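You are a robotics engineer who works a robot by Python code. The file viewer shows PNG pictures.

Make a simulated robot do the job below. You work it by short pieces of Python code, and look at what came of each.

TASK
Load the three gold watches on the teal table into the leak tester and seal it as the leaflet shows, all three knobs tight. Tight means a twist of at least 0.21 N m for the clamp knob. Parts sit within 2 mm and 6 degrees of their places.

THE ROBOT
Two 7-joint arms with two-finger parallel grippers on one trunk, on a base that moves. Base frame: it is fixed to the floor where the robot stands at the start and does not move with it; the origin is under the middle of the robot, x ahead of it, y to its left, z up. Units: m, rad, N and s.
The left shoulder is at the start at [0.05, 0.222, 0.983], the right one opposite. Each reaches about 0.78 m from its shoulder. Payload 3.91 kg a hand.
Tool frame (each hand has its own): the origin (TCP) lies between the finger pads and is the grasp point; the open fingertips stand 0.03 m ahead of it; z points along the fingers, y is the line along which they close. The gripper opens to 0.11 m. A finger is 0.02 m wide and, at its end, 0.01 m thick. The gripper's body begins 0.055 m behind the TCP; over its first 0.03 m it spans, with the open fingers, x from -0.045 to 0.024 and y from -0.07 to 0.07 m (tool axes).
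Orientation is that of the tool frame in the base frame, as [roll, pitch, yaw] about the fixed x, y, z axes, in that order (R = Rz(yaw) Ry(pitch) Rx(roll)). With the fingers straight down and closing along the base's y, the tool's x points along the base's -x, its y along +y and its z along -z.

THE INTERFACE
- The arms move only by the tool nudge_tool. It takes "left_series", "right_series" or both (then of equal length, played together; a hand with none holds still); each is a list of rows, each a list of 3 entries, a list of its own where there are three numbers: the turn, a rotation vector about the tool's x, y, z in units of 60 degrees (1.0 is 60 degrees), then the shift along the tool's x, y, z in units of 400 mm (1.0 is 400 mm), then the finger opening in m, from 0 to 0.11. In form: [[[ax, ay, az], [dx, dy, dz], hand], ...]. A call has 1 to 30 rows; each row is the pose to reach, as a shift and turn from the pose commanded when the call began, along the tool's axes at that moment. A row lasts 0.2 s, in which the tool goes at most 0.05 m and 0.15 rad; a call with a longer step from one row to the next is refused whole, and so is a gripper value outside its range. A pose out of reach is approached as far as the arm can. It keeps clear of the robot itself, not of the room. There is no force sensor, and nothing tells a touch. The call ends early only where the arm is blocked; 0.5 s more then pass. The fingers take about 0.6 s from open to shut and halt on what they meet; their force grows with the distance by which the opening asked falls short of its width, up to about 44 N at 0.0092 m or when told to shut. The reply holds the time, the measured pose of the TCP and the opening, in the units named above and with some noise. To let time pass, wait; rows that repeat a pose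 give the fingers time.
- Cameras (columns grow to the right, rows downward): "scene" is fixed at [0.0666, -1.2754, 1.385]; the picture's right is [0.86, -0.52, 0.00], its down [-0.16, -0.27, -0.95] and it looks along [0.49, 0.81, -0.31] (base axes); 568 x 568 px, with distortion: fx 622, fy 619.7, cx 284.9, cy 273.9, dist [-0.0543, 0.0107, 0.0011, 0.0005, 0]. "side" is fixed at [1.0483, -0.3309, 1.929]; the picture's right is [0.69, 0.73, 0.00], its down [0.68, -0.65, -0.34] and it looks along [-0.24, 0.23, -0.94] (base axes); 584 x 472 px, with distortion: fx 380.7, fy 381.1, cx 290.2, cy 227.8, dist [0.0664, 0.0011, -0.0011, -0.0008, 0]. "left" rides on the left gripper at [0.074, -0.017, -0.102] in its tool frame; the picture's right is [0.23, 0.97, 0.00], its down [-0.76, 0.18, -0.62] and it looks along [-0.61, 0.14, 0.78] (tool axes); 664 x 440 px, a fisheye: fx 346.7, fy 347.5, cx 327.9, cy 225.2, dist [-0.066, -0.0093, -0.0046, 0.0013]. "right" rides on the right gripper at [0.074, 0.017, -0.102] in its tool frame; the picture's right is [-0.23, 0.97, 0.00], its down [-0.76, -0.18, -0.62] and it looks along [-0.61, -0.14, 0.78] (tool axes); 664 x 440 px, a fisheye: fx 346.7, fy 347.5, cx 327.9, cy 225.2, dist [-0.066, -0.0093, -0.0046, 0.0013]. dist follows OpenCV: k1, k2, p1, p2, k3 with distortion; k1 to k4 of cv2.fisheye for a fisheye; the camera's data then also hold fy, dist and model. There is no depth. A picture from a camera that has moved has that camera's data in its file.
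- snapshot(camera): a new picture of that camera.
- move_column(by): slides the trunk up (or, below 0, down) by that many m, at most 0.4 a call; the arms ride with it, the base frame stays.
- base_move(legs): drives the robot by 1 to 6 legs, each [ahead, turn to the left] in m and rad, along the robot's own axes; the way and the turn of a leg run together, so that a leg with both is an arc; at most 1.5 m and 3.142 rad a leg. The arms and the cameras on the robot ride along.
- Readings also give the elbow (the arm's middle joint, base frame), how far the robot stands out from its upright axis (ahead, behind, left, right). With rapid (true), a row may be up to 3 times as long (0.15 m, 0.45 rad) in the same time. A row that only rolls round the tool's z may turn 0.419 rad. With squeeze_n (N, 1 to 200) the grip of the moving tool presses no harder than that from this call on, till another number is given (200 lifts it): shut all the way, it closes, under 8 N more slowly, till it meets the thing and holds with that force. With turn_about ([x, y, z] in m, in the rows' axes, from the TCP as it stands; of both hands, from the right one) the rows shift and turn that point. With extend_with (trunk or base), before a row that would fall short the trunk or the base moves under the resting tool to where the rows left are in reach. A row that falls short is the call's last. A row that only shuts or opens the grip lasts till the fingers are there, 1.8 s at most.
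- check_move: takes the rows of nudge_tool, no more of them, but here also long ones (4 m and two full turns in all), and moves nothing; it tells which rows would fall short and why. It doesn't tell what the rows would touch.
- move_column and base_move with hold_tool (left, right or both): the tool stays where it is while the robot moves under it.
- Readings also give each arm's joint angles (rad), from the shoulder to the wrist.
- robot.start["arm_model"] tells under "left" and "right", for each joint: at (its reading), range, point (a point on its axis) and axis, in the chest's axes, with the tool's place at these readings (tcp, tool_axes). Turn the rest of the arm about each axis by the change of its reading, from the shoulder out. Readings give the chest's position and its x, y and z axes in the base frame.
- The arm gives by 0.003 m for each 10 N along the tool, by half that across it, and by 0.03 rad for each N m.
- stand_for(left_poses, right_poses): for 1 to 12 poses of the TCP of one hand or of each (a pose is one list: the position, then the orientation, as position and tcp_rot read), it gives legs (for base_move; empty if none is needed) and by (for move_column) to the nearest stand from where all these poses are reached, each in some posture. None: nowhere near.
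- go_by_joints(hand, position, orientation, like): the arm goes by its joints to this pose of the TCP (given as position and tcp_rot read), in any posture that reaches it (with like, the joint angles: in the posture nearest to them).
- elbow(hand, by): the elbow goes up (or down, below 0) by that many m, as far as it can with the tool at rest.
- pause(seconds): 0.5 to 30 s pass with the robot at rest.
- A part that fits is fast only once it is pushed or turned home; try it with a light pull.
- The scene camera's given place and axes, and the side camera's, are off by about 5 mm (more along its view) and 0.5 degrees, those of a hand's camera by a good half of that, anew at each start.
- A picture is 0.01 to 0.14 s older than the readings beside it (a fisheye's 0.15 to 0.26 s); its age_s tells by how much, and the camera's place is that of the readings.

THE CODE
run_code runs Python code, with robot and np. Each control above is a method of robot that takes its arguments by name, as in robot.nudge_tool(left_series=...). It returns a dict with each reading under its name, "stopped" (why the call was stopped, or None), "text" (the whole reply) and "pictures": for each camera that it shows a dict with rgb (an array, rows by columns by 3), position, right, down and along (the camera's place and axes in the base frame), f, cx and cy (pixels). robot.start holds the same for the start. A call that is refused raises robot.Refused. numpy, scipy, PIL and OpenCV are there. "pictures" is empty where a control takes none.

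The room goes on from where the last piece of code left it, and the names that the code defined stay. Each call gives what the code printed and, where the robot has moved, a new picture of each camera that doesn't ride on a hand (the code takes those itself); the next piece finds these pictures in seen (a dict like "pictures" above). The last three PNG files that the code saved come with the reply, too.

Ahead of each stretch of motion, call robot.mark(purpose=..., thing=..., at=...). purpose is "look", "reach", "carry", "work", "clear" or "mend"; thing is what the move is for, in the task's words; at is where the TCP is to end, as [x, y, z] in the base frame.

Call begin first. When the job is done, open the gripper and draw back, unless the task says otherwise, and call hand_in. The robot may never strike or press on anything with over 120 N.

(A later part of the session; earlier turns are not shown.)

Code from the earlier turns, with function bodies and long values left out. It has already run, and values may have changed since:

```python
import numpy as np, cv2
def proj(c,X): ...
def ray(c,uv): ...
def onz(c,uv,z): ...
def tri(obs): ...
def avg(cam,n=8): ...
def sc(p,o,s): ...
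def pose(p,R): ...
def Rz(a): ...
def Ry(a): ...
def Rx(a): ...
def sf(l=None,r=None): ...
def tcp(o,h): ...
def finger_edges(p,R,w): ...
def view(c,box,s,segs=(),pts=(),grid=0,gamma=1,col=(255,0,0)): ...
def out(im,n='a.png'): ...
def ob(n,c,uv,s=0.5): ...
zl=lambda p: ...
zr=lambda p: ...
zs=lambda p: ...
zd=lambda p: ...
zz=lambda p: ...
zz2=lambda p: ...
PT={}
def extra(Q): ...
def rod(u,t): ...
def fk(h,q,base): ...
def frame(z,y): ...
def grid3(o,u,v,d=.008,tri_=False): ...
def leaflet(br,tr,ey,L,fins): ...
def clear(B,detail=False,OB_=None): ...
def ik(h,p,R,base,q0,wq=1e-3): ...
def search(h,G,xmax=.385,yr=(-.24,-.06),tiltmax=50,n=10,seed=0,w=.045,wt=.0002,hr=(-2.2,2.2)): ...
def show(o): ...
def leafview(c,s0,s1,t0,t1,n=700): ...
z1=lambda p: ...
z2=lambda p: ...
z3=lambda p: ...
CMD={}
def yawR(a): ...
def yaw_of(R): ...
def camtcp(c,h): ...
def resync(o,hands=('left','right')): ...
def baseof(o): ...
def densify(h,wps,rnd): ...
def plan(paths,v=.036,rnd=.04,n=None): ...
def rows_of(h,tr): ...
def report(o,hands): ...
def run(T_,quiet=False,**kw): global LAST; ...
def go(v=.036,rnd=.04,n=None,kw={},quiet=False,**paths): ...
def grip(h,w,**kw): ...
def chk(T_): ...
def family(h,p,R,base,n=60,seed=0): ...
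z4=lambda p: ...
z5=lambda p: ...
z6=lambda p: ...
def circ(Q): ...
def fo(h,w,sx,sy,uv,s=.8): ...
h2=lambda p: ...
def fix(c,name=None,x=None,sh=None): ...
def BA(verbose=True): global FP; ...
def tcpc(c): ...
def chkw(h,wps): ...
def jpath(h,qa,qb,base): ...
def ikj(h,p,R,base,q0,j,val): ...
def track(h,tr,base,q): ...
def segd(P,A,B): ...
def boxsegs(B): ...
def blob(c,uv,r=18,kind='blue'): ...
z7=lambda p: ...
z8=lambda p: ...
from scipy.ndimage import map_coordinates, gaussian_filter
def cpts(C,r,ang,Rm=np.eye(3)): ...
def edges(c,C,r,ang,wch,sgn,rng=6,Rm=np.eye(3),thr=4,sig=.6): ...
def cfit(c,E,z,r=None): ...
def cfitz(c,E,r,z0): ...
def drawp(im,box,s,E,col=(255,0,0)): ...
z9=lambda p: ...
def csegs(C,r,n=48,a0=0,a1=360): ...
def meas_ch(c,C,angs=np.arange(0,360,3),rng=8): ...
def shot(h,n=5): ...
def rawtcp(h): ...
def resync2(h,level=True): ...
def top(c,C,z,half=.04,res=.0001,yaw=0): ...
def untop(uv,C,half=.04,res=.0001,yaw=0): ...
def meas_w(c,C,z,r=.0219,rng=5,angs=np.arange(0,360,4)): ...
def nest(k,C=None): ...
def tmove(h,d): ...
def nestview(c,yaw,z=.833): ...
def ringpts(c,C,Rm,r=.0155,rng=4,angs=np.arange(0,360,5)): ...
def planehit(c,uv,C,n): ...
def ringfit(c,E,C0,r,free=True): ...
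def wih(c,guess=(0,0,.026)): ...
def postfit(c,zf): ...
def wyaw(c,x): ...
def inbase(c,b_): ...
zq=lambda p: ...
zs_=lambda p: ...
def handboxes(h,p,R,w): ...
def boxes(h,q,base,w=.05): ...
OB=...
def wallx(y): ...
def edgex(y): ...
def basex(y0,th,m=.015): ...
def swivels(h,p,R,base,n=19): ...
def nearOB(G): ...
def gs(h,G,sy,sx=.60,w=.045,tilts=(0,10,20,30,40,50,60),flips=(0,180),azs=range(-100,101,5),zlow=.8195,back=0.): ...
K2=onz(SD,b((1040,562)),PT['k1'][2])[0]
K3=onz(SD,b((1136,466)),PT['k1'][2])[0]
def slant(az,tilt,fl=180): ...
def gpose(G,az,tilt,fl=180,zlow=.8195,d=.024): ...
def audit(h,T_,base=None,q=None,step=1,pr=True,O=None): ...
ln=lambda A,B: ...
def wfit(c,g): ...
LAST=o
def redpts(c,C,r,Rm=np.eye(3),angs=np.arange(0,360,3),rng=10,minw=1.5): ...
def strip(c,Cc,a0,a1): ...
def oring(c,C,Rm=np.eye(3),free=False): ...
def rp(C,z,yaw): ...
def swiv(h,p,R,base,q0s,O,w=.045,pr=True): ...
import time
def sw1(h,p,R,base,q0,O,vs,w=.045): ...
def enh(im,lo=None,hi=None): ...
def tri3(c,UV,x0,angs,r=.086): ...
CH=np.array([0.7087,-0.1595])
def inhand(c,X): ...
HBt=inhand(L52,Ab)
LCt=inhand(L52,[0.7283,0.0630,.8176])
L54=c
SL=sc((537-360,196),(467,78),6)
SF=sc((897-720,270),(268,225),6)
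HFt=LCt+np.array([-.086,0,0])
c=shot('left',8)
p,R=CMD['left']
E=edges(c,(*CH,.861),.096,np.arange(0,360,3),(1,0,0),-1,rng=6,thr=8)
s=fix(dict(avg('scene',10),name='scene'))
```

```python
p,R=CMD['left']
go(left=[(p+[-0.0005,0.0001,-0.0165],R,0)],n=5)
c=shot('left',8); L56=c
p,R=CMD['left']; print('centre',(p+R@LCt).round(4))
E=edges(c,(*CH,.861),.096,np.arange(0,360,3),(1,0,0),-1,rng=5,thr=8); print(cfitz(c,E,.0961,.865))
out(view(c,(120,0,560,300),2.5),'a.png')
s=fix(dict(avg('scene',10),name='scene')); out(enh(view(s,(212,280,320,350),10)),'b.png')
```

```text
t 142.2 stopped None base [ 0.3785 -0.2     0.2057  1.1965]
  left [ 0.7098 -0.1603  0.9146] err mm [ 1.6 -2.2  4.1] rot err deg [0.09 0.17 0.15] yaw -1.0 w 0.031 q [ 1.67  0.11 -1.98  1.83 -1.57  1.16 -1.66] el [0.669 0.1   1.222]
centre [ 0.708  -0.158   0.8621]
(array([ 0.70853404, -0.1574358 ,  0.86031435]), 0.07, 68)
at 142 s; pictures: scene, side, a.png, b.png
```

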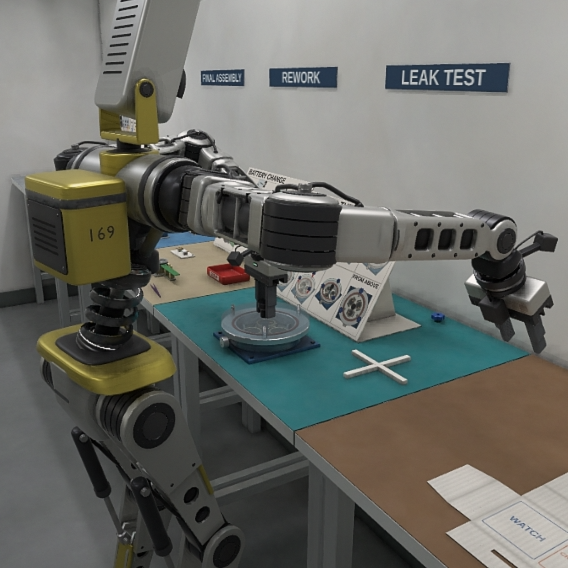

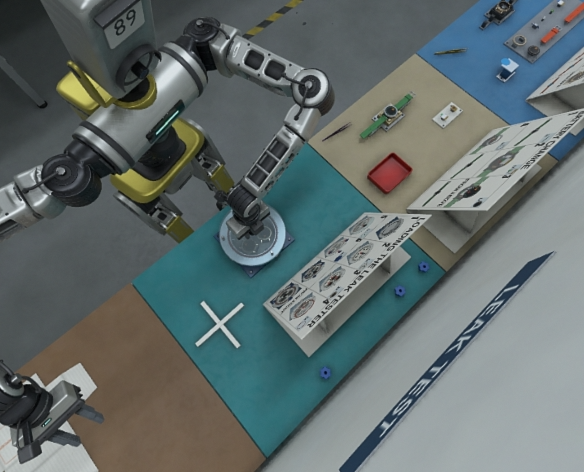

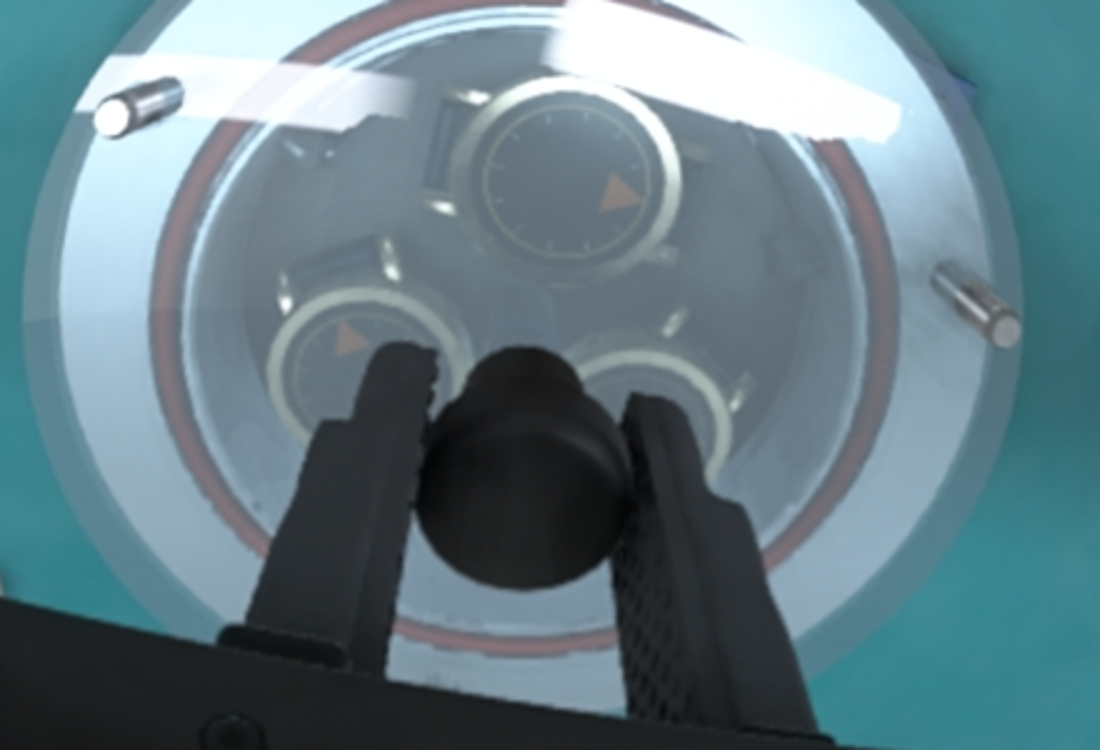

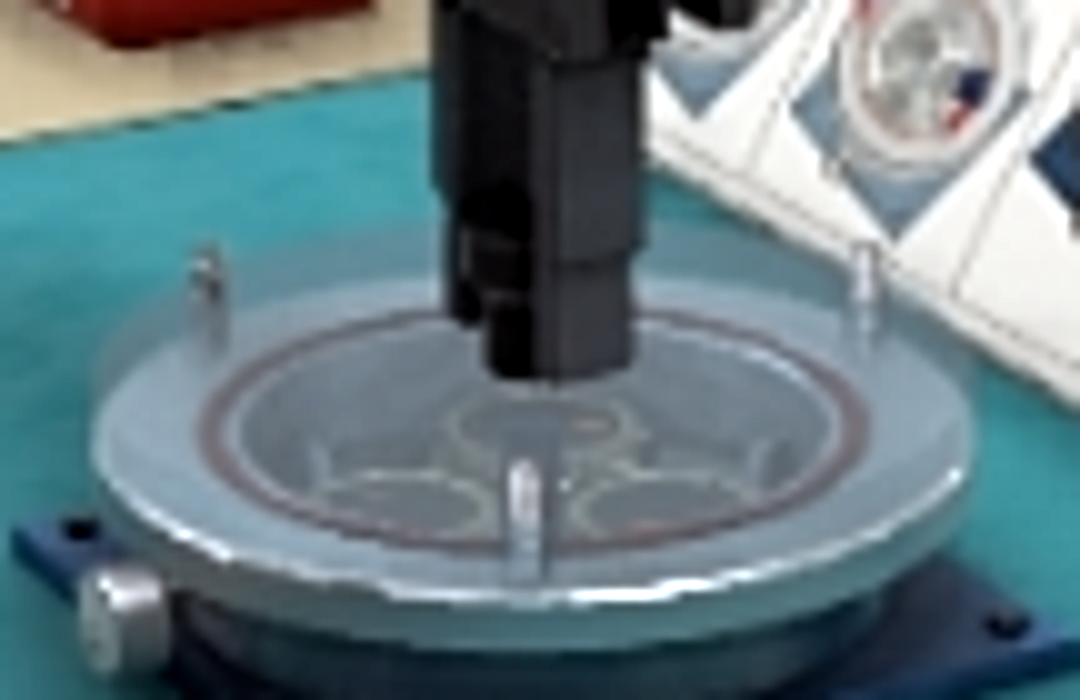

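```python
p,R=CMD['left']
robot.mark(purpose='work',thing='lid',at=list(map(float,p+[0,0,-.004])))
go(left=[(p+[0.0003,0,-0.004],R,0)],n=2)
c=shot('left',8); L57=c
p,R=CMD['left']; print('centre',(p+R@LCt).round(4))
E=edges(c,(*CH,.857),.096,np.arange(0,360,3),(1,0,0),-1,rng=5,thr=8); print(cfitz(c,E,.0961,.865))
print(np.abs(L57['rgb'].astype(int)-L56['rgb']).mean())
out(view(c,(120,0,560,300),2.5),'a.png')
```

```text
t 142.8 stopped None base [ 0.3775 -0.2002  0.2058  1.198 ]
  left [ 0.7098 -0.1603  0.9146] err mm [ 1.3 -2.2  8.1] rot err deg [ 0.09 -0.06  0.15] yaw -1.0 w 0.031 q [ 1.67  0.11 -1.98  1.83 -1.57  1.16 -1.66] el [0.672 0.1   1.219]
centre [ 0.7083 -0.158   0.8581]
(array([ 0.70883913, -0.15747247,  0.85634782]), 0.09, 69)
1.766511500547645
at 143 s; pictures: scene, side, a.png
```

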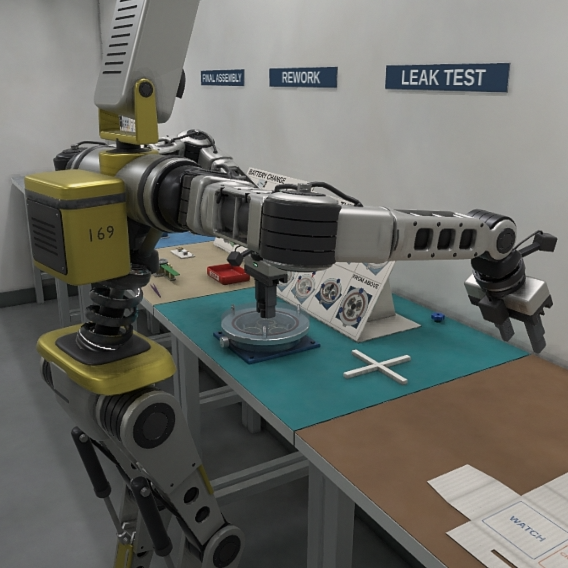

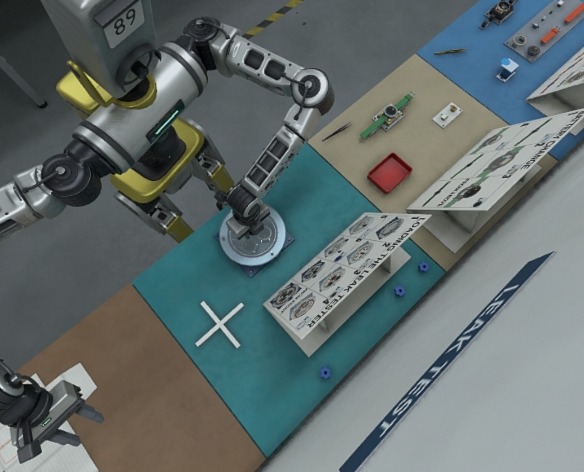

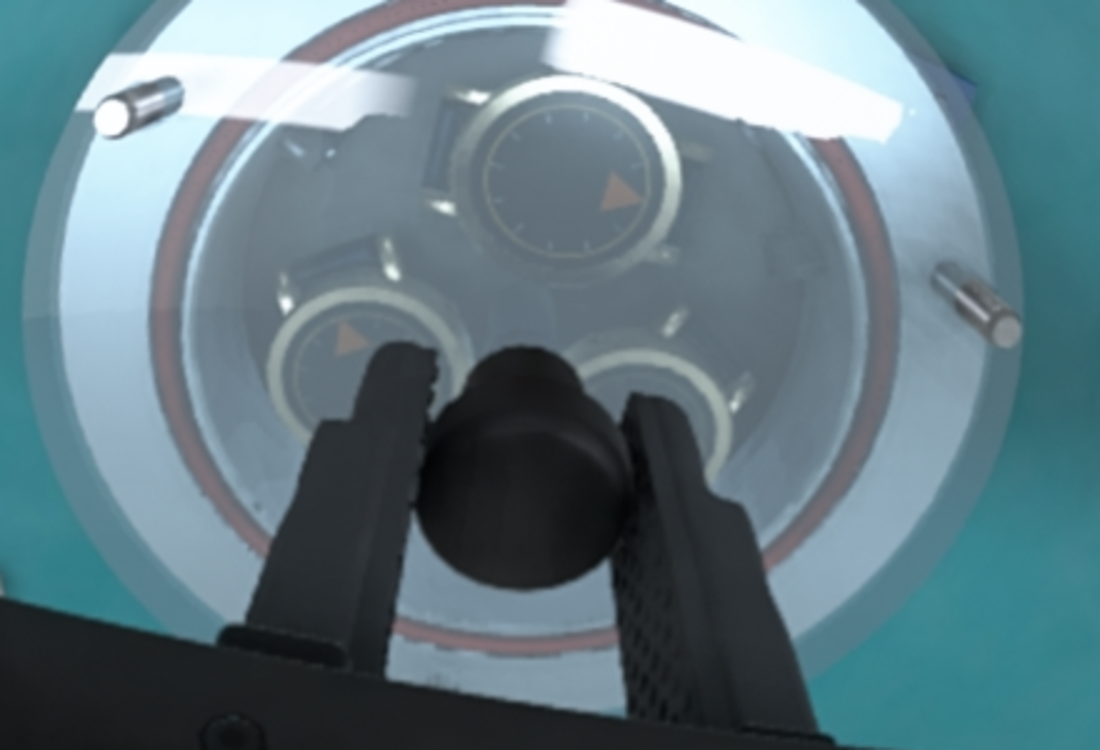

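```python
print(robot.start['text'][:1500])
G2=np.array([K2[0]-.002,K2[1],.828]); G3=np.array([K3[0]-.002,K3[1],.828])
O2=OB[(np.linalg.norm(OB-[1.02,.17,1.0],axis=1)<.40)]; print(len(O2))
for G,nm in((G2,'K2'),(G3,'K3')):
  for fl in(0,180):
    print(nm,'flip',fl,'az',list(range(-100,-9,10)))
    for tilt in(10,20,30,40,45,50,55,60,70):
        row=[]
        for az in range(-100,-9,10):
            p,R=gpose(G,az,tilt,fl); wr=p-R[:,2]*.19
            B=handboxes('left',p,R,.042)+[('wrist',wr,np.eye(3),(0,0,0),.038,0)]
            row.append(int(round(clear(B,OB_=O2).min()*1000)))
        print('  ',tilt,row)
s=fix(dict(avg('side',12),name='side'))
out(view(s,(340,170,500,320),6,pts=OB[::7][OB[::7,1]>-.1]),'a.png'); out(view(s,(340,170,500,320),6),'b.png')
```

```text
t: 0.0
left_position: [0.4019, -0.0174, 1.1401]
left_tcp_rot: [3.141, 0.0, -3.141]
left_gripper_width: 0.1098
left_joint angles: [2.374, -0.037, -1.628, 0.848, -0.871, 2.011, -2.119]
left_elbow: [0.2572, 0.1898, 1.1959]
right_position: [0.2711, -0.2992, 1.1726]
right_tcp_rot: [-3.141, 0.002, 3.141]
right_gripper_width: 0.1102
right_joint angles: [0.127, 2.487, 0.515, 1.548, -0.536, 2.011, -2.71]
right_elbow: [0.0368, -0.3946, 1.2254]
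trunk travel left (down, up): [-0.225, 0.257]
robot x, y, heading: [-0.0004, -0.0006, -0.0]
stands out: [0.45, 0.293, 0.293, 0.468]
chest position: [-0.0002, 0.0002, 0.9828]
chest axes: [[1.0, 0.0, 0.0], [0.0, 1.0, 0.0], [0.0, 0.0, 1.0]]
8685
K2 flip 0 az [-100, -90, -80, -70, -60, -50, -40, -30, -20, -10]
   10 [-3, 4, 3, 4, 7, 12, 12, -5, -14, 4]
   20 [-6, 4, 6, 1, 1, 10, 11, 5, -15, -2]
   30 [-9, 4, 9, 1, -8, -9, -5, -13, -20, -30]
   40 [-12, 5, 10, 1, -8, -16, -15, -26, -33, -34]
   45 [-13, 5, 11, 1, -8, -16, -20, -30, -36, -33]
   50 [-14, 5, 11, 1, -7, -14, -22, -33, -34, -29]
   55 [-14, 5, 6, 5, -3, -11, -22, -33, -33, -29]
   60 [-15, -8, -8, -8, -8, -10, -21, -34, -31, -29]
   70 [-36, -36, -36, -36, -36, -36, -36, -36, -36, -36]
K2 flip 180 az [-100, -90, -80, -70, -60, -50, -40, -30, -20, -10]
   10 [-3, 4, 3, 4, 2, -4, -8, -11, -12, -12]
   20 [-6, 4, 6, 1, 1, 10, 11, 2, 0, -2]
   30 [-9, 4, 9, 1, -8, -9, -5, -13, -20, -30]
   40 [-12, 5, 10, 1, -8, -16, -15, -26, -33, -34]
   45 [-13, 5, 11, 1, -8, -16, -20, -30, -36, -33]
   50 [-14, 5, 11, 1, -7, -14, -22, -33, -34, -29]
   55 [-14, 5, 10, 5, -3, -11, -22, -33, -33, -29]
   60 [-15, 5, 9, 2, -2, -9, -21, -34, -31, -29]
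   70 [-16, 0, 0, -4, -4, -6, -16, -29, -35, -30]
K3 flip 0 az [-100, -90, -80, -70, -60, -50, -40, -30, -20, -10]
   10 [-3, 4, 3, 4, 7, 12, 16, 20, 24, 24]
   20 [-6, 4, 0, 0, -8, 5, 16, 17, 6, -1]
   30 [-9, -4, -21, -32, -21, -7, 13, 19, 1, -17]
   40 [-11, 5, -15, -35, -25, -15, 2, 18, 7, -17]
   45 [-13, -8, -11, -31, -25, -13, -3, 16, 11, -14]
   50 [-13, -18, -23, -30, -26, -16, -8, 14, 15, -11]
   55 [-14, -29, -33, -27, -28, -18, -12, 6, 6, -8]
   60 [-15, -26, -32, -35, -31, -19, -17, -8, -8, -10]
   70 [-36, -36, -36, -36, -36, -36, -36, -36, -36, -36]
K3 flip 180 az [-100, -90, -80, -70, -60, -50, -40, -30, -20, -10]
   10 [-3, 4, 3, 4, 3, -4, -8, -11, -12, -11]
   20 [-6, 4, 0, 0, 5, 14, 13, 12, 6, -1]
   30 [-9, -4, -21, -32, -21, -4, 13, 19, 1, -17]
   40 [-11, 5, -15, -35, -25, -8, 2, 18, 7, -17]
   45 [-13, -8, -11, -31, -25, -12, -3, 16, 11, -14]
   50 [-13, -18, -23, -30, -26, -16, -8, 14, 15, -11]
   55 [-14, -29, -33, -27, -28, -18, -12, 10, 14, -8]
   60 [-15, -26, -32, -35, -31, -19, -17, 7, 13, -6]
   70 [-16, -13, -17, -26, -34, -20, -20, 0, 0, -5]
at 143 s; pictures: a.png, b.png
```

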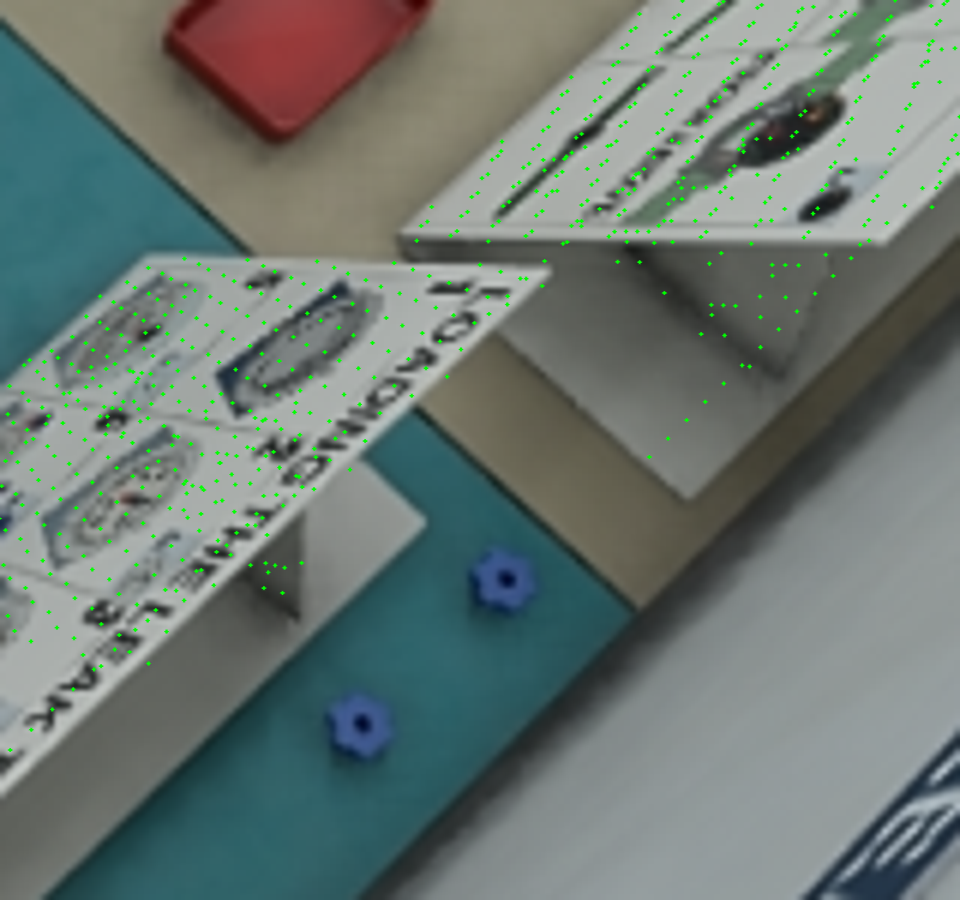

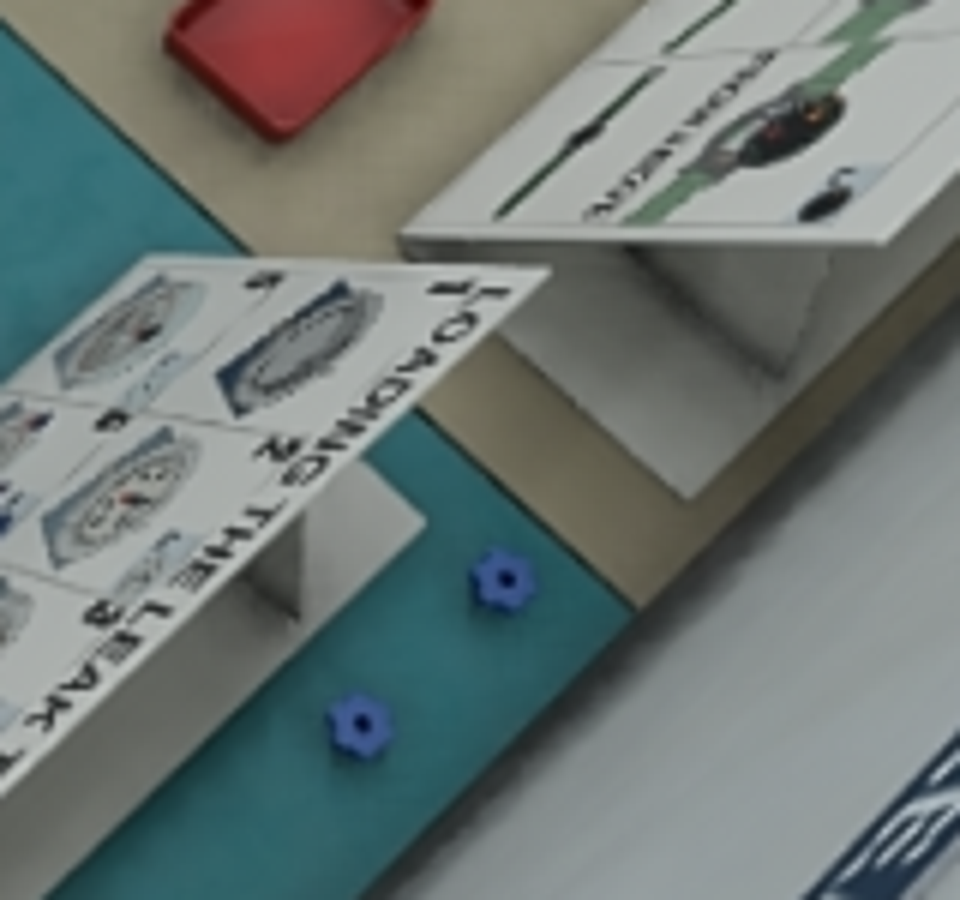

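```python
P0=robot.start['pictures']; print(P0.keys())
out(np.hstack([cv2.resize(P0['scene']['rgb'],(568,568)),cv2.resize(P0['side']['rgb'],(703,568))]),'a.png')
names=[k for k,v in globals().items() if isinstance(v,dict) and 'rgb' in v and v.get('name') in('left','right') and len(k)>1]
print(names)
ims=[]
for k in names:
    im=cv2.resize(globals()[k]['rgb'],(221,147)).copy(); cv2.putText(im,k,(3,14),0,.5,(255,255,0),1); ims.append(im)
while len(ims)%7: ims.append(np.zeros_like(ims[0]))
out(np.vstack([np.hstack(ims[i:i+7]) for i in range(0,len(ims),7)]),'b.png')
```

```text
dict_keys(['scene', 'right', 'left', 'side'])
['L0', 'Rr0', 'L1', 'R1', 'R2', 'L2', 'R3', 'R4', 'R5', 'R6', 'R7', 'R8', 'L8', 'R9', 'R10', 'R11', 'R12', 'R13', 'R14', 'R15', 'R16', 'R17', 'R18', 'R19', 'R20', 'R21', 'L_', 'R22', 'R23', 'R24', 'R25', 'R26', 'R27', 'R28', 'R29', 'R30', 'R31', 'R32', 'R33', 'R34', 'R35', 'R36', 'R37', 'R38', 'R39', 'R40', 'R41', 'R42', 'R43', 'R44', 'R45', 'R46', 'R47', 'L50', 'L51', 'L52', 'L53', 'c2', 'L54', 'L55', 'L56', 'L57']
at 143 s; pictures: a.png, b.png
```

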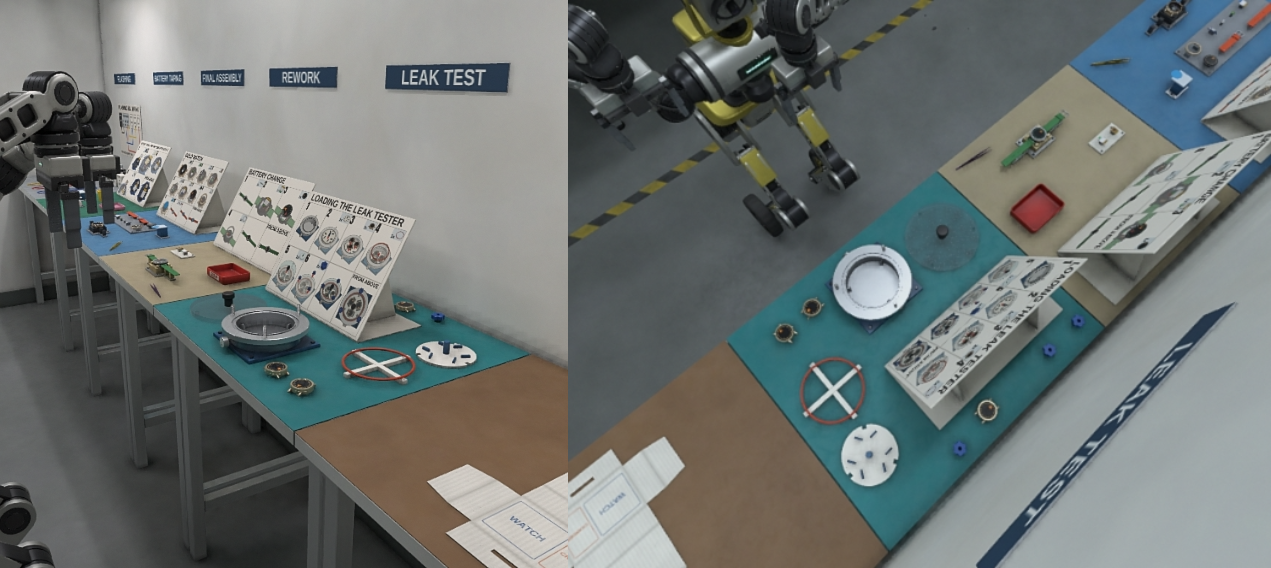

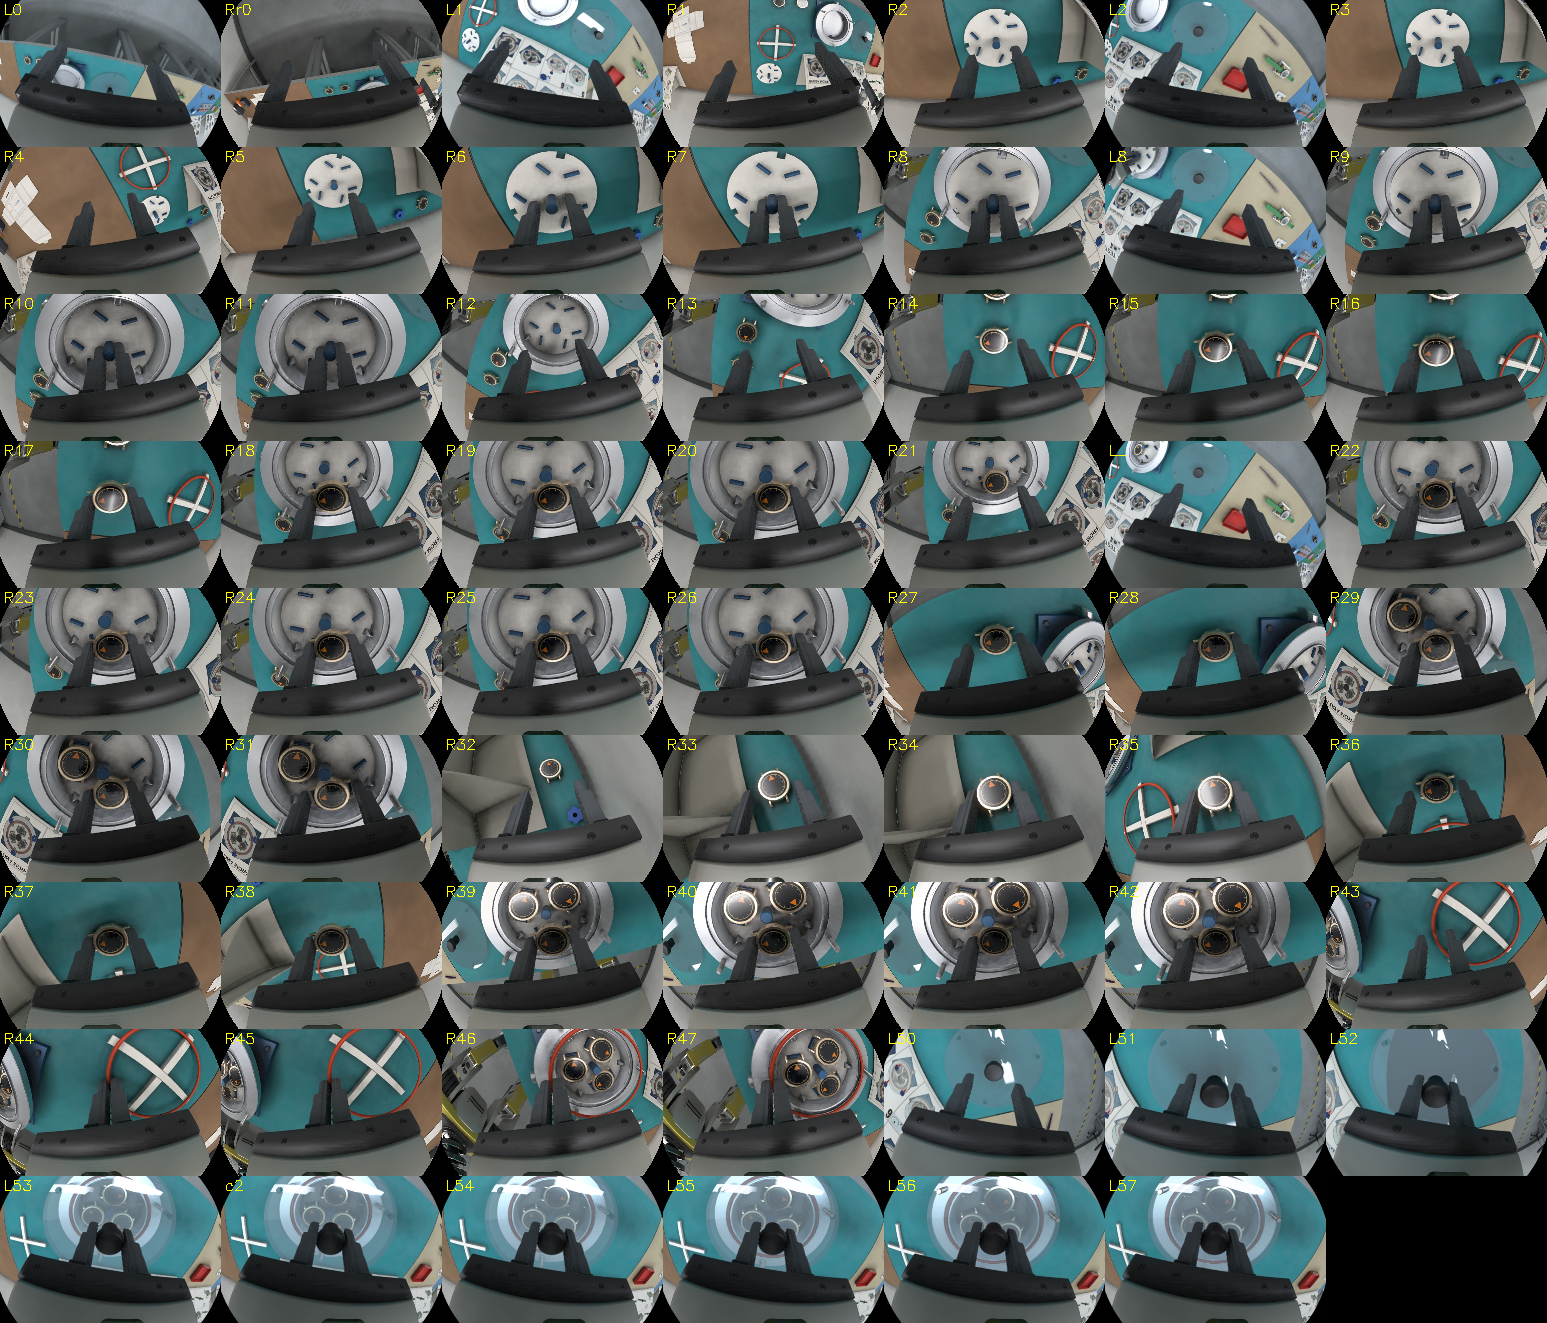

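```python
S0=fix(dict(P0['side'],name='side')); C0=fix(dict(P0['scene'],name='scene'))
def gridsegs(z,xs,ys): return [((x,ys[0],z),(x,ys[-1],z)) for x in xs]+[((xs[0],y,z),(xs[-1],y,z)) for y in ys]
out(view(S0,(60,30,270,215),5,gamma=.7,grid=20),'a.png')
out(view(C0,(0,330,380,568),3,gamma=.6,grid=20),'b.png')
s=fix(dict(avg('scene',6),name='scene')); out(view(s,(0,330,380,568),3,gamma=.6,grid=20),'c.png')
```

```text
at 143 s; pictures: a.png, b.png, c.png
```

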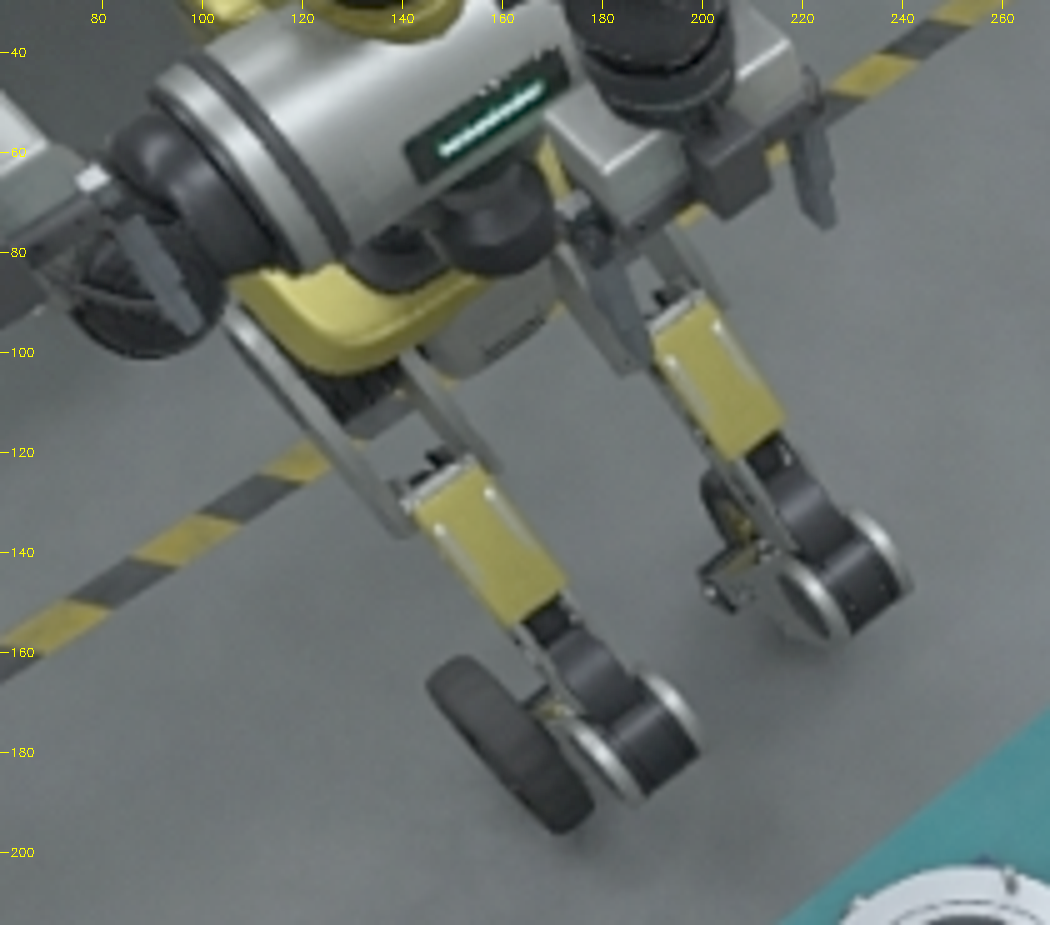

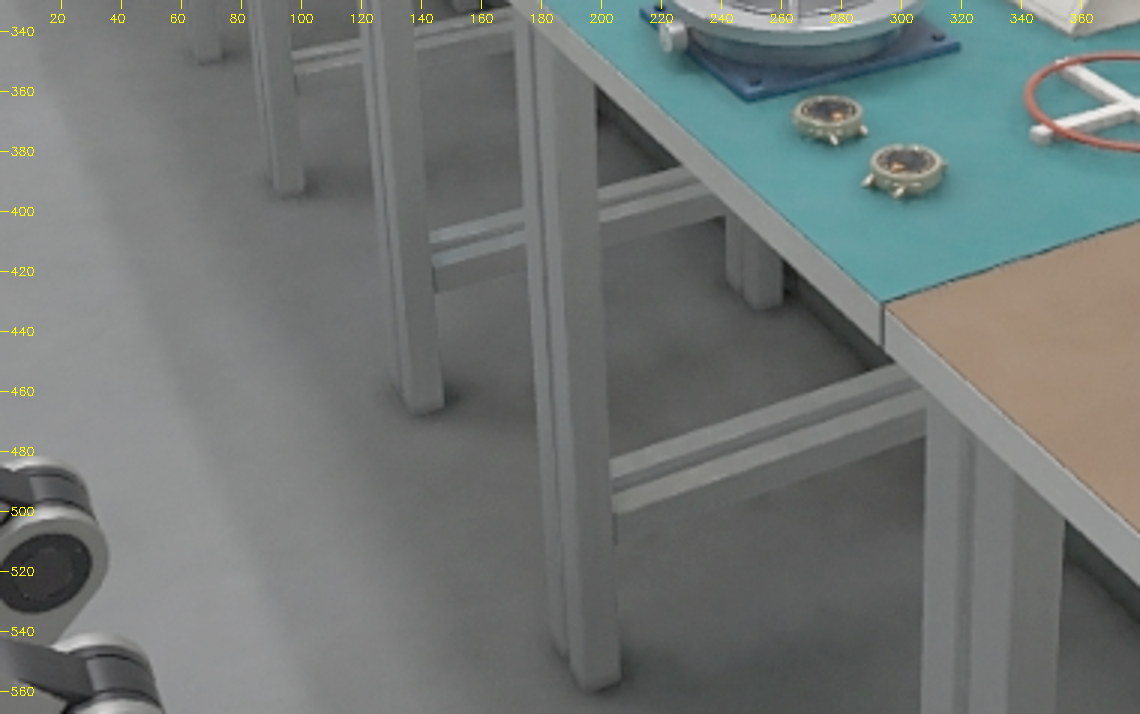

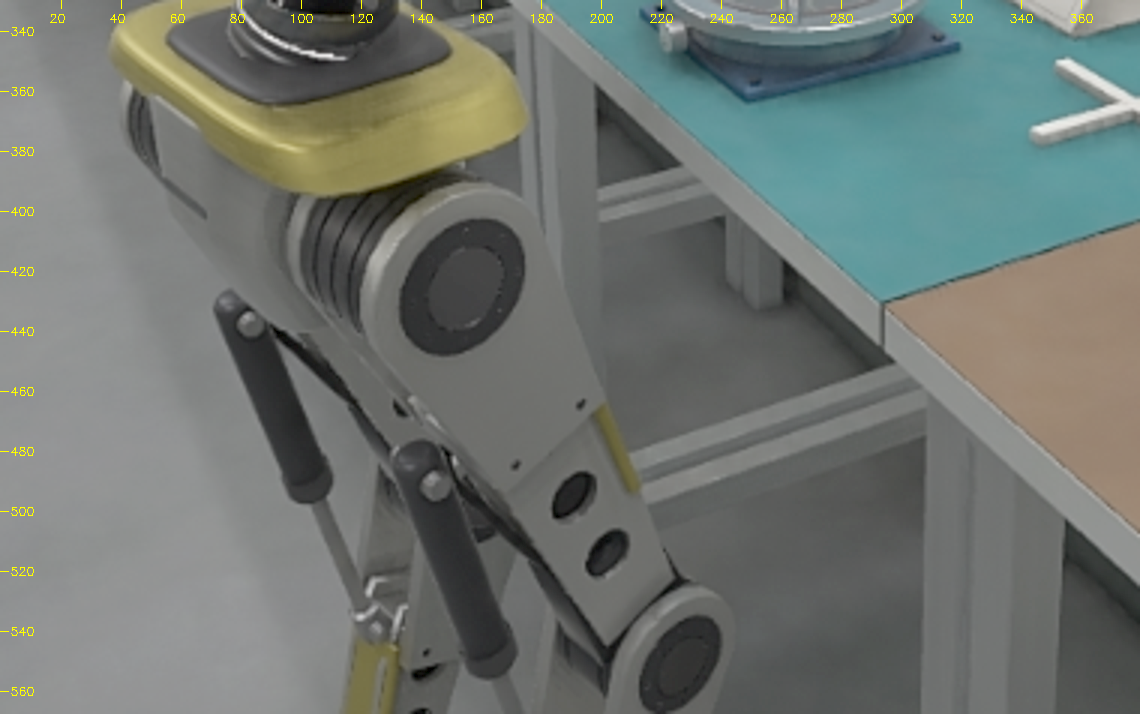

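```python
print('leg foot',onz(C0,np.array([(191.,559),(207,556),(182,547)]),0).round(3))
print('wheel',onz(S0,np.array([(145.,166),(153,161),(171,196),(178,190)]),.12).round(3))
X,e=tri([(S0,np.array([221.,150])),(C0,np.array([16.,520]))]); print('left knee inner face',X.round(3),e)
for z in(X[2],): print('knees',onz(S0,np.array([(180.,182),(188,190),(200,179),(228,157),(242,147)]),z).round(3))
v=ray(s,np.array([226.,550]))[0]; b=baseof(LAST); n=np.array([-np.sin(b[2]),np.cos(b[2]),0]); t=((np.r_[b[:2],0]-.145*n-s['position'])@n)/(v@n); Xk=s['position']+t*v
print('right knee now, local',(Rz(-np.degrees(b[2]))@(Xk-np.r_[b[:2],0])).round(3))
# K2,K3 lobes
S1=fix(dict(avg('side',25),name='side'))
out(np.hstack([enh(top(S1,K,.835,half=.025,res=.0001)) for K in(K2,K3,PT['k1'])]),'a.png')
for K in(K2,K3,PT['k1']):
    im=S1['rgb'].astype(float); g=im[...,2]-im[...,1]*.5-im[...,0]*.0
    a=np.arange(0,360,3); q=proj(S1,np.array([[K[0]+.0145*np.cos(np.radians(t)),K[1]+.0145*np.sin(np.radians(t)),.834] for t in a]))
    for gg in(im[...,2],im[...,0]):
        v=map_coordinates(gg,[q[:,1],q[:,0]],order=3); z=(v*np.exp(6j*np.radians(a))).mean(); print(K.round(3),round(abs(z),2),round(np.degrees(np.angle(z))/6%60,1))
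```

```text
leg foot [[0.628 0.158 0.   ]
 [0.675 0.144 0.   ]
 [0.625 0.219 0.   ]]
wheel [[-0.193 -0.199  0.12 ]
 [-0.189 -0.151  0.12 ]
 [ 0.036 -0.208  0.12 ]
 [ 0.034 -0.161  0.12 ]]
left knee inner face [0.164 0.08  0.392] [array([0.1, 0.5]), array([-0.9, -0.4])]
knees [[ 0.162 -0.156  0.392]
 [ 0.216 -0.155  0.392]
 [ 0.21  -0.082  0.392]
 [ 0.211  0.081  0.392]
 [ 0.216  0.162  0.392]]
right knee now, local [ 0.117 -0.145  0.446]
[1.121 0.037 0.835] 4.6 20.0
[1.121 0.037 0.835] 3.18 19.6
[1.123 0.141 0.835] 4.16 26.5
[1.123 0.141 0.835] 3.22 25.9
[ 1.128 -0.273  0.835] 5.4 18.6
[ 1.128 -0.273  0.835] 3.51 18.1
at 143 s; pictures: a.png
```

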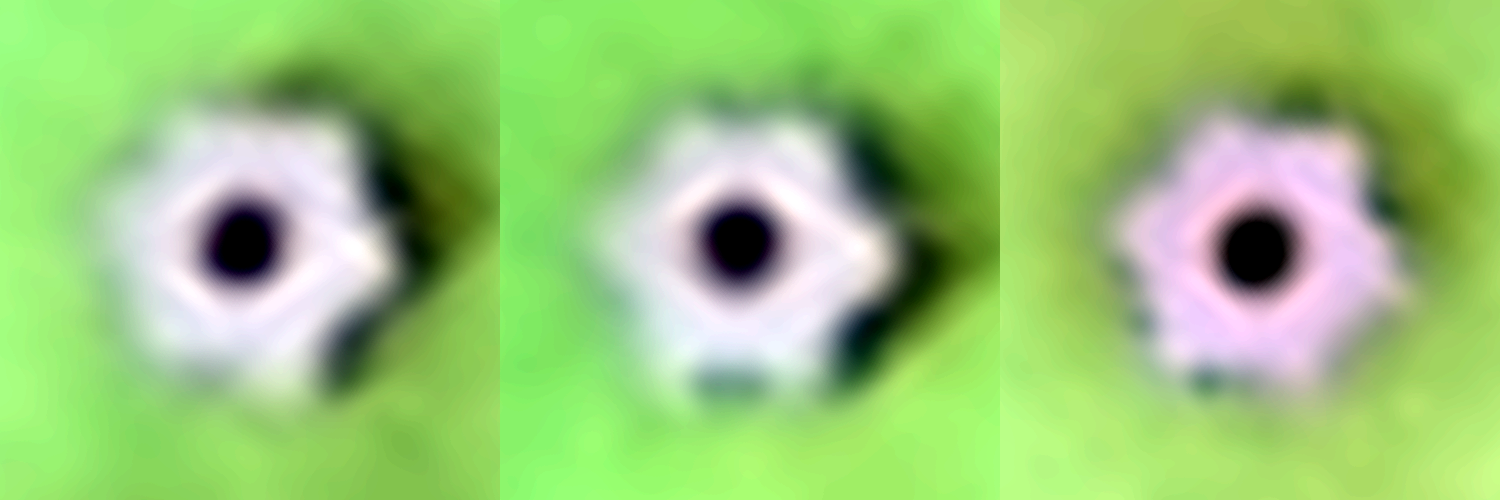

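```python
O2=OB[(np.linalg.norm(OB-[1.02,.17,1.0],axis=1)<.30)]; print(len(O2))
t0=time.time()
def sw2(h,p,R,base,q0,O,vs,w=.042):
    r=sw1(h,p,R,base,q0,O,vs,w); return ' '.join('%.1f:%d%s'%(v,round(c[0]*1000),c[1][0]) for v,c,q in r),(r[len(r)//2][2].round(2) if r else '')
for by,th,zc in[(.03,-50,1.12),(.13,-55,1.12),(.13,-55,1.2),(.22,-60,1.12),(.22,-60,1.2)]:
  base=np.array([.385,by,np.radians(th),zc]); print('base',base.round(3))
  for G,az,tilt,fl in[(G2,-80,48,180),(G2,-80,55,180),(G3,-30,35,180),(G3,-25,50,180),(G3,-45,20,180)]:
    p,R=gpose(G,az,tilt,fl)
    print('  ',G[1].round(2),az,tilt,fl,*sw2('left',p,R,base,[1.2,.8,-1.2,1.0,-1.5,1.,0.],O2,[-2.4,-2,-1.6,-1.2,-.8,-.4,0]))
print(time.time()-t0)
```

```text
5680
base [ 0.385  0.03  -0.873  1.12 ]
   0.04 -80 48 180 -2.4:2f -2.0:1f -1.6:0f -1.2:-1f -0.8:-1f -0.4:-2f 0.0:-2f [ 0.79  1.44 -1.2   1.04 -0.51  0.86 -1.49]
   0.04 -80 55 180 -2.4:-8f -2.0:-10f -1.6:-12f -1.2:-12f -0.8:-12f -0.4:-13f 0.0:-12f [ 0.72  1.43 -1.2   1.   -0.26  0.88 -1.69]
   0.14 -30 35 180 -2.4:15w -2.0:14w -1.6:14w -1.2:14w -0.8:14w [ 1.13  1.73 -1.6   1.54 -1.64  0.51  0.25]
   0.14 -25 50 180 -2.4:15f -2.0:15f -1.6:15f [ 1.45  1.81 -2.    1.68 -2.54  0.3   1.12]
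   0.14 -45 20 180 -2.4:13c -2.0:13c -1.6:13c -1.2:13c -0.8:13c -0.4:13c [ 0.86  1.6  -1.2   1.28 -1.34  0.91 -0.3 ]
base [ 0.385  0.13  -0.96   1.12 ]
   0.04 -80 48 180 -2.4:-5f -2.0:-6f -1.6:-7f -1.2:-9f -0.8:-10f -0.4:-10f 0.0:-10f [ 0.83  1.4  -1.2   1.12 -0.63  0.72 -1.3 ]
   0.04 -80 55 180 -2.4:-16f -2.0:-17f -1.6:-18f -1.2:-18f -0.8:-20f -0.4:-20f 0.0:-20f [ 0.75  1.41 -1.2   1.1  -0.34  0.7  -1.55]
   0.14 -30 35 180 -2.4:14w -2.0:15w -1.6:15w -1.2:15w -0.8:16w [ 1.18  1.67 -1.6   1.61 -1.92  0.6   0.62]
   0.14 -25 50 180 -2.4:15f -2.0:15f -1.6:15f -1.2:15f [ 1.    1.71 -1.6   1.75 -2.78  0.47  1.53]
   0.14 -45 20 180 -2.4:10w -2.0:10w -1.6:10w -1.2:10w -0.8:10w -0.4:10w 0.0:10w [ 0.91  1.55 -1.2   1.35 -1.5   0.94 -0.04]
base [ 0.385  0.13  -0.96   1.2  ]
   0.04 -80 48 180 -2.4:5f -2.0:1f -1.6:-2f -1.2:-3f -0.8:-5f -0.4:-4f 0.0:-3f [ 0.71  1.23 -1.2   0.89 -0.46  0.71 -1.55]
   0.04 -80 55 180 -2.4:-6f -2.0:-10f -1.6:-12f -1.2:-13f -0.8:-15f -0.4:-15f 0.0:-14f [ 0.65  1.21 -1.2   0.84 -0.19  0.75 -1.79]
   0.14 -30 35 180 -2.4:19t -2.0:19t -1.6:18w -1.2:18w -0.8:18w -0.4:16w 0.0:14w [ 0.56  1.53 -1.2   1.47 -2.08  0.4   0.8 ]
   0.14 -25 50 180  
   0.14 -45 20 180 -2.4:12w -2.0:11w -1.6:11w -1.2:11w -0.8:11w -0.4:11w 0.0:12w [ 0.73  1.43 -1.2   1.22 -1.47  0.75 -0.1 ]
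base [ 0.385  0.22  -1.047  1.12 ]
   0.04 -80 48 180 -2.4:-10f -2.0:-12f -1.6:-13f -1.2:-13f -0.8:-16f -0.4:-16f 0.0:-14f [ 0.87  1.34 -1.2   1.11 -0.77  0.65 -1.12]
   0.04 -80 55 180 -2.4:-19f -2.0:-22f -1.6:-24f -1.2:-24f -0.8:-26f -0.4:-26f 0.0:-27f [ 0.8   1.36 -1.2   1.1  -0.45  0.59 -1.4 ]
   0.14 -30 35 180 -2.4:18w -2.0:19w -1.6:19t -1.2:19t -0.8:19t -0.4:19t [ 0.8   1.59 -1.2   1.6  -2.05  0.69  0.83]
   0.14 -25 50 180 -2.4:15f -2.0:15f -1.6:15f -1.2:15f -0.8:15f -0.4:15f [ 0.64  1.62 -1.2   1.75 -2.76  0.63  1.59]
   0.14 -45 20 180 -2.4:9w -2.0:9w -1.6:9w -1.2:9w -0.8:9w -0.4:8f 0.0:8f [ 0.96  1.48 -1.2   1.34 -1.61  0.98  0.13]
base [ 0.385  0.22  -1.047  1.2  ]
   0.04 -80 48 180 -2.4:-1f -2.0:-6f -1.6:-8f -1.2:-10f -0.8:-9f -0.4:-9f 0.0:-7f [ 0.75  1.18 -1.2   0.88 -0.56  0.62 -1.4 ]
   0.04 -80 55 180 -2.4:-10f -2.0:-14f -1.6:-16f -1.2:-20f -0.8:-19f -0.4:-21f 0.0:-19f [ 0.7   1.17 -1.2   0.84 -0.25  0.63 -1.68]
   0.14 -30 35 180 -2.4:19t -2.0:19t -1.6:19t -1.2:19t -0.8:19t -0.4:18w 0.0:14w [ 0.63  1.45 -1.2   1.46 -2.2   0.53  0.96]
   0.14 -25 50 180 0.0:15f [-0.29  1.08  0.    1.57 -2.85  0.66  1.09]
   0.14 -45 20 180 -2.4:9w -2.0:9w -1.6:9w -1.2:9w -0.8:9w -0.4:9w 0.0:10w [ 0.79  1.36 -1.2   1.2  -1.6   0.8   0.09]
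15.764047622680664
at 143 s; pictures: none, as the robot has not moved
```

```python
t0=time.time()
for by,th,zc in[(-.05,-50,1.12),(-.05,-50,1.2),(.03,-50,1.2),(.03,-55,1.24),(-.10,-50,1.15),(-.05,-60,1.2)]:
  base=np.array([.39,by,np.radians(th),zc]); print('base',base.round(3))
  for G,az,tilt,fl in[(G2,-80,38,180),(G2,-80,43,180),(G2,-80,48,180),(G2,-84,43,180)]:
    p,R=gpose(G,az,tilt,fl)
    print('  ',G[1].round(2),az,tilt,fl,*sw2('left',p,R,base,[1.2,.8,-1.2,1.0,-1.5,1.,0.],O2,[-2.4,-2,-1.6,-1.2,-.8,-.4]))
print(time.time()-t0)
```

```text
base [ 0.39  -0.05  -0.873  1.12 ]
   0.04 -80 38 180 -2.4:7f -2.0:8f -1.6:9f -1.2:9f -0.8:9f -0.4:10b [ 0.75  1.54 -1.2   1.02 -0.62  0.97 -1.45]
   0.04 -80 43 180 -2.4:11b -2.0:11b -1.6:11b -1.2:11b -0.8:11b -0.4:11b [ 0.69  1.54 -1.2   0.99 -0.44  0.97 -1.59]
   0.04 -80 48 180 -2.4:10f -2.0:10f -1.6:10f -1.2:9f -0.8:9f -0.4:8f [ 0.63  1.54 -1.2   0.96 -0.26  0.99 -1.72]
   0.04 -84 43 180 -2.4:9b -2.0:9b -1.6:9b -1.2:9b -0.8:9b -0.4:9b [ 0.72  1.5  -1.2   0.91 -0.47  1.07 -1.63]
base [ 0.39  -0.05  -0.873  1.2  ]
   0.04 -80 38 180 -2.4:-7f -2.0:-5f -1.6:-2f -1.2:0f -0.8:2f -0.4:3f [ 0.62  1.36 -1.2   0.81 -0.49  0.94 -1.64]
   0.04 -80 43 180 -2.4:-1f -2.0:4f -1.6:8f -1.2:10f -0.8:11b -0.4:11b [ 0.58  1.34 -1.2   0.75 -0.33  0.97 -1.77]
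   0.04 -80 48 180 -2.4:6f -2.0:11t -1.6:11t -1.2:11t -0.8:11t -0.4:11t [ 0.54  1.31 -1.2   0.68 -0.19  1.03 -1.88]
   0.04 -84 43 180 -2.4:-5f -2.0:1f -1.6:5f -1.2:7f -0.8:9b -0.4:9b [ 0.62  1.29 -1.2   0.64 -0.38  1.08 -1.81]
base [ 0.39   0.03  -0.873  1.2  ]
   0.04 -80 38 180 -2.4:7f -2.0:10b -1.6:10b -1.2:10b -0.8:10b -0.4:10b [ 0.74  1.28 -1.2   0.91 -0.72  0.83 -1.41]
   0.04 -80 43 180 -2.4:11b -2.0:11b -1.6:11b -1.2:11b -0.8:11b -0.4:11b [ 0.7   1.28 -1.2   0.88 -0.54  0.83 -1.56]
   0.04 -80 48 180 -2.4:11t -2.0:8f -1.6:6f -1.2:4f -0.8:3f -0.4:3f [ 0.66  1.27 -1.2   0.84 -0.36  0.85 -1.7 ]
   0.04 -84 43 180 -2.4:9b -2.0:9b -1.6:9b -1.2:9b -0.8:9b -0.4:9b [ 0.73  1.24 -1.2   0.79 -0.56  0.93 -1.62]
base [ 0.39  0.03 -0.96  1.24]
   0.04 -80 38 180 -2.4:-4f -2.0:2f -1.6:6f -1.2:9f -0.8:10b -0.4:10b [ 0.56  1.29 -1.2   0.82 -0.45  0.79 -1.62]
   0.04 -80 43 180 -2.4:7f -2.0:11b -1.6:11b -1.2:11b -0.8:11b -0.4:11b [ 0.52  1.28 -1.2   0.77 -0.27  0.82 -1.77]
   0.04 -80 48 180 -2.4:11t -2.0:11t -1.6:11t -1.2:10f -0.8:8f -0.4:8f [ 0.49  1.25 -1.2   0.7  -0.11  0.88 -1.9 ]
   0.04 -84 43 180 -2.4:3f -2.0:9b -1.6:9b -1.2:9b -0.8:9b -0.4:9b [ 0.56  1.23 -1.2   0.66 -0.31  0.93 -1.81]
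base [ 0.39  -0.1   -0.873  1.15 ]
   0.04 -80 38 180 -2.4:-9f -2.0:-8f -1.6:-8f -1.2:-6f -0.8:-5f -0.4:-4f [ 0.6   1.51 -1.2   0.84 -0.42  1.04 -1.68]
   0.04 -80 43 180 -2.4:-3f -2.0:-1f -1.6:1f -1.2:1f -0.8:3f -0.4:4f [ 0.54  1.49 -1.2   0.79 -0.26  1.07 -1.79]
   0.04 -80 48 180 -2.4:3f -2.0:6f -1.6:8f -1.2:10f -0.8:11t -0.4:11t [ 0.5   1.46 -1.2   0.72 -0.12  1.13 -1.89]
   0.04 -84 43 180 -2.4:-7f -2.0:-5f -1.6:-2f -1.2:-1f -0.8:1f -0.4:2f [ 0.6   1.44 -1.2   0.68 -0.33  1.18 -1.83]
base [ 0.39  -0.05  -1.047  1.2  ]
   0.04 -80 38 180 -2.4:-12f -2.0:-12f -1.6:-12f -1.2:-12f -0.8:-11f -0.4:-10f [ 0.16  1.56 -1.2   0.86  0.12  0.92 -1.95]
   0.04 -80 43 180 -2.4:-8f -2.0:-7f -1.6:-6f -1.2:-4f -0.8:-3f -0.4:0f [ 0.12  1.52 -1.2   0.8   0.27  0.99 -2.05]
   0.04 -80 48 180 -2.4:-5f -2.0:-2f -1.6:0f -1.2:3f -0.8:6f -0.4:10f [ 0.08  1.47 -1.2   0.72  0.38  1.08 -2.13]
   0.04 -84 43 180 -2.4:-13f -2.0:-10f -1.6:-7f -1.2:-6f -0.8:-4f -0.4:0f [ 0.17  1.47 -1.2   0.69  0.17  1.08 -2.05]
14.934227228164673
at 143 s; pictures: none, as the robot has not moved
```

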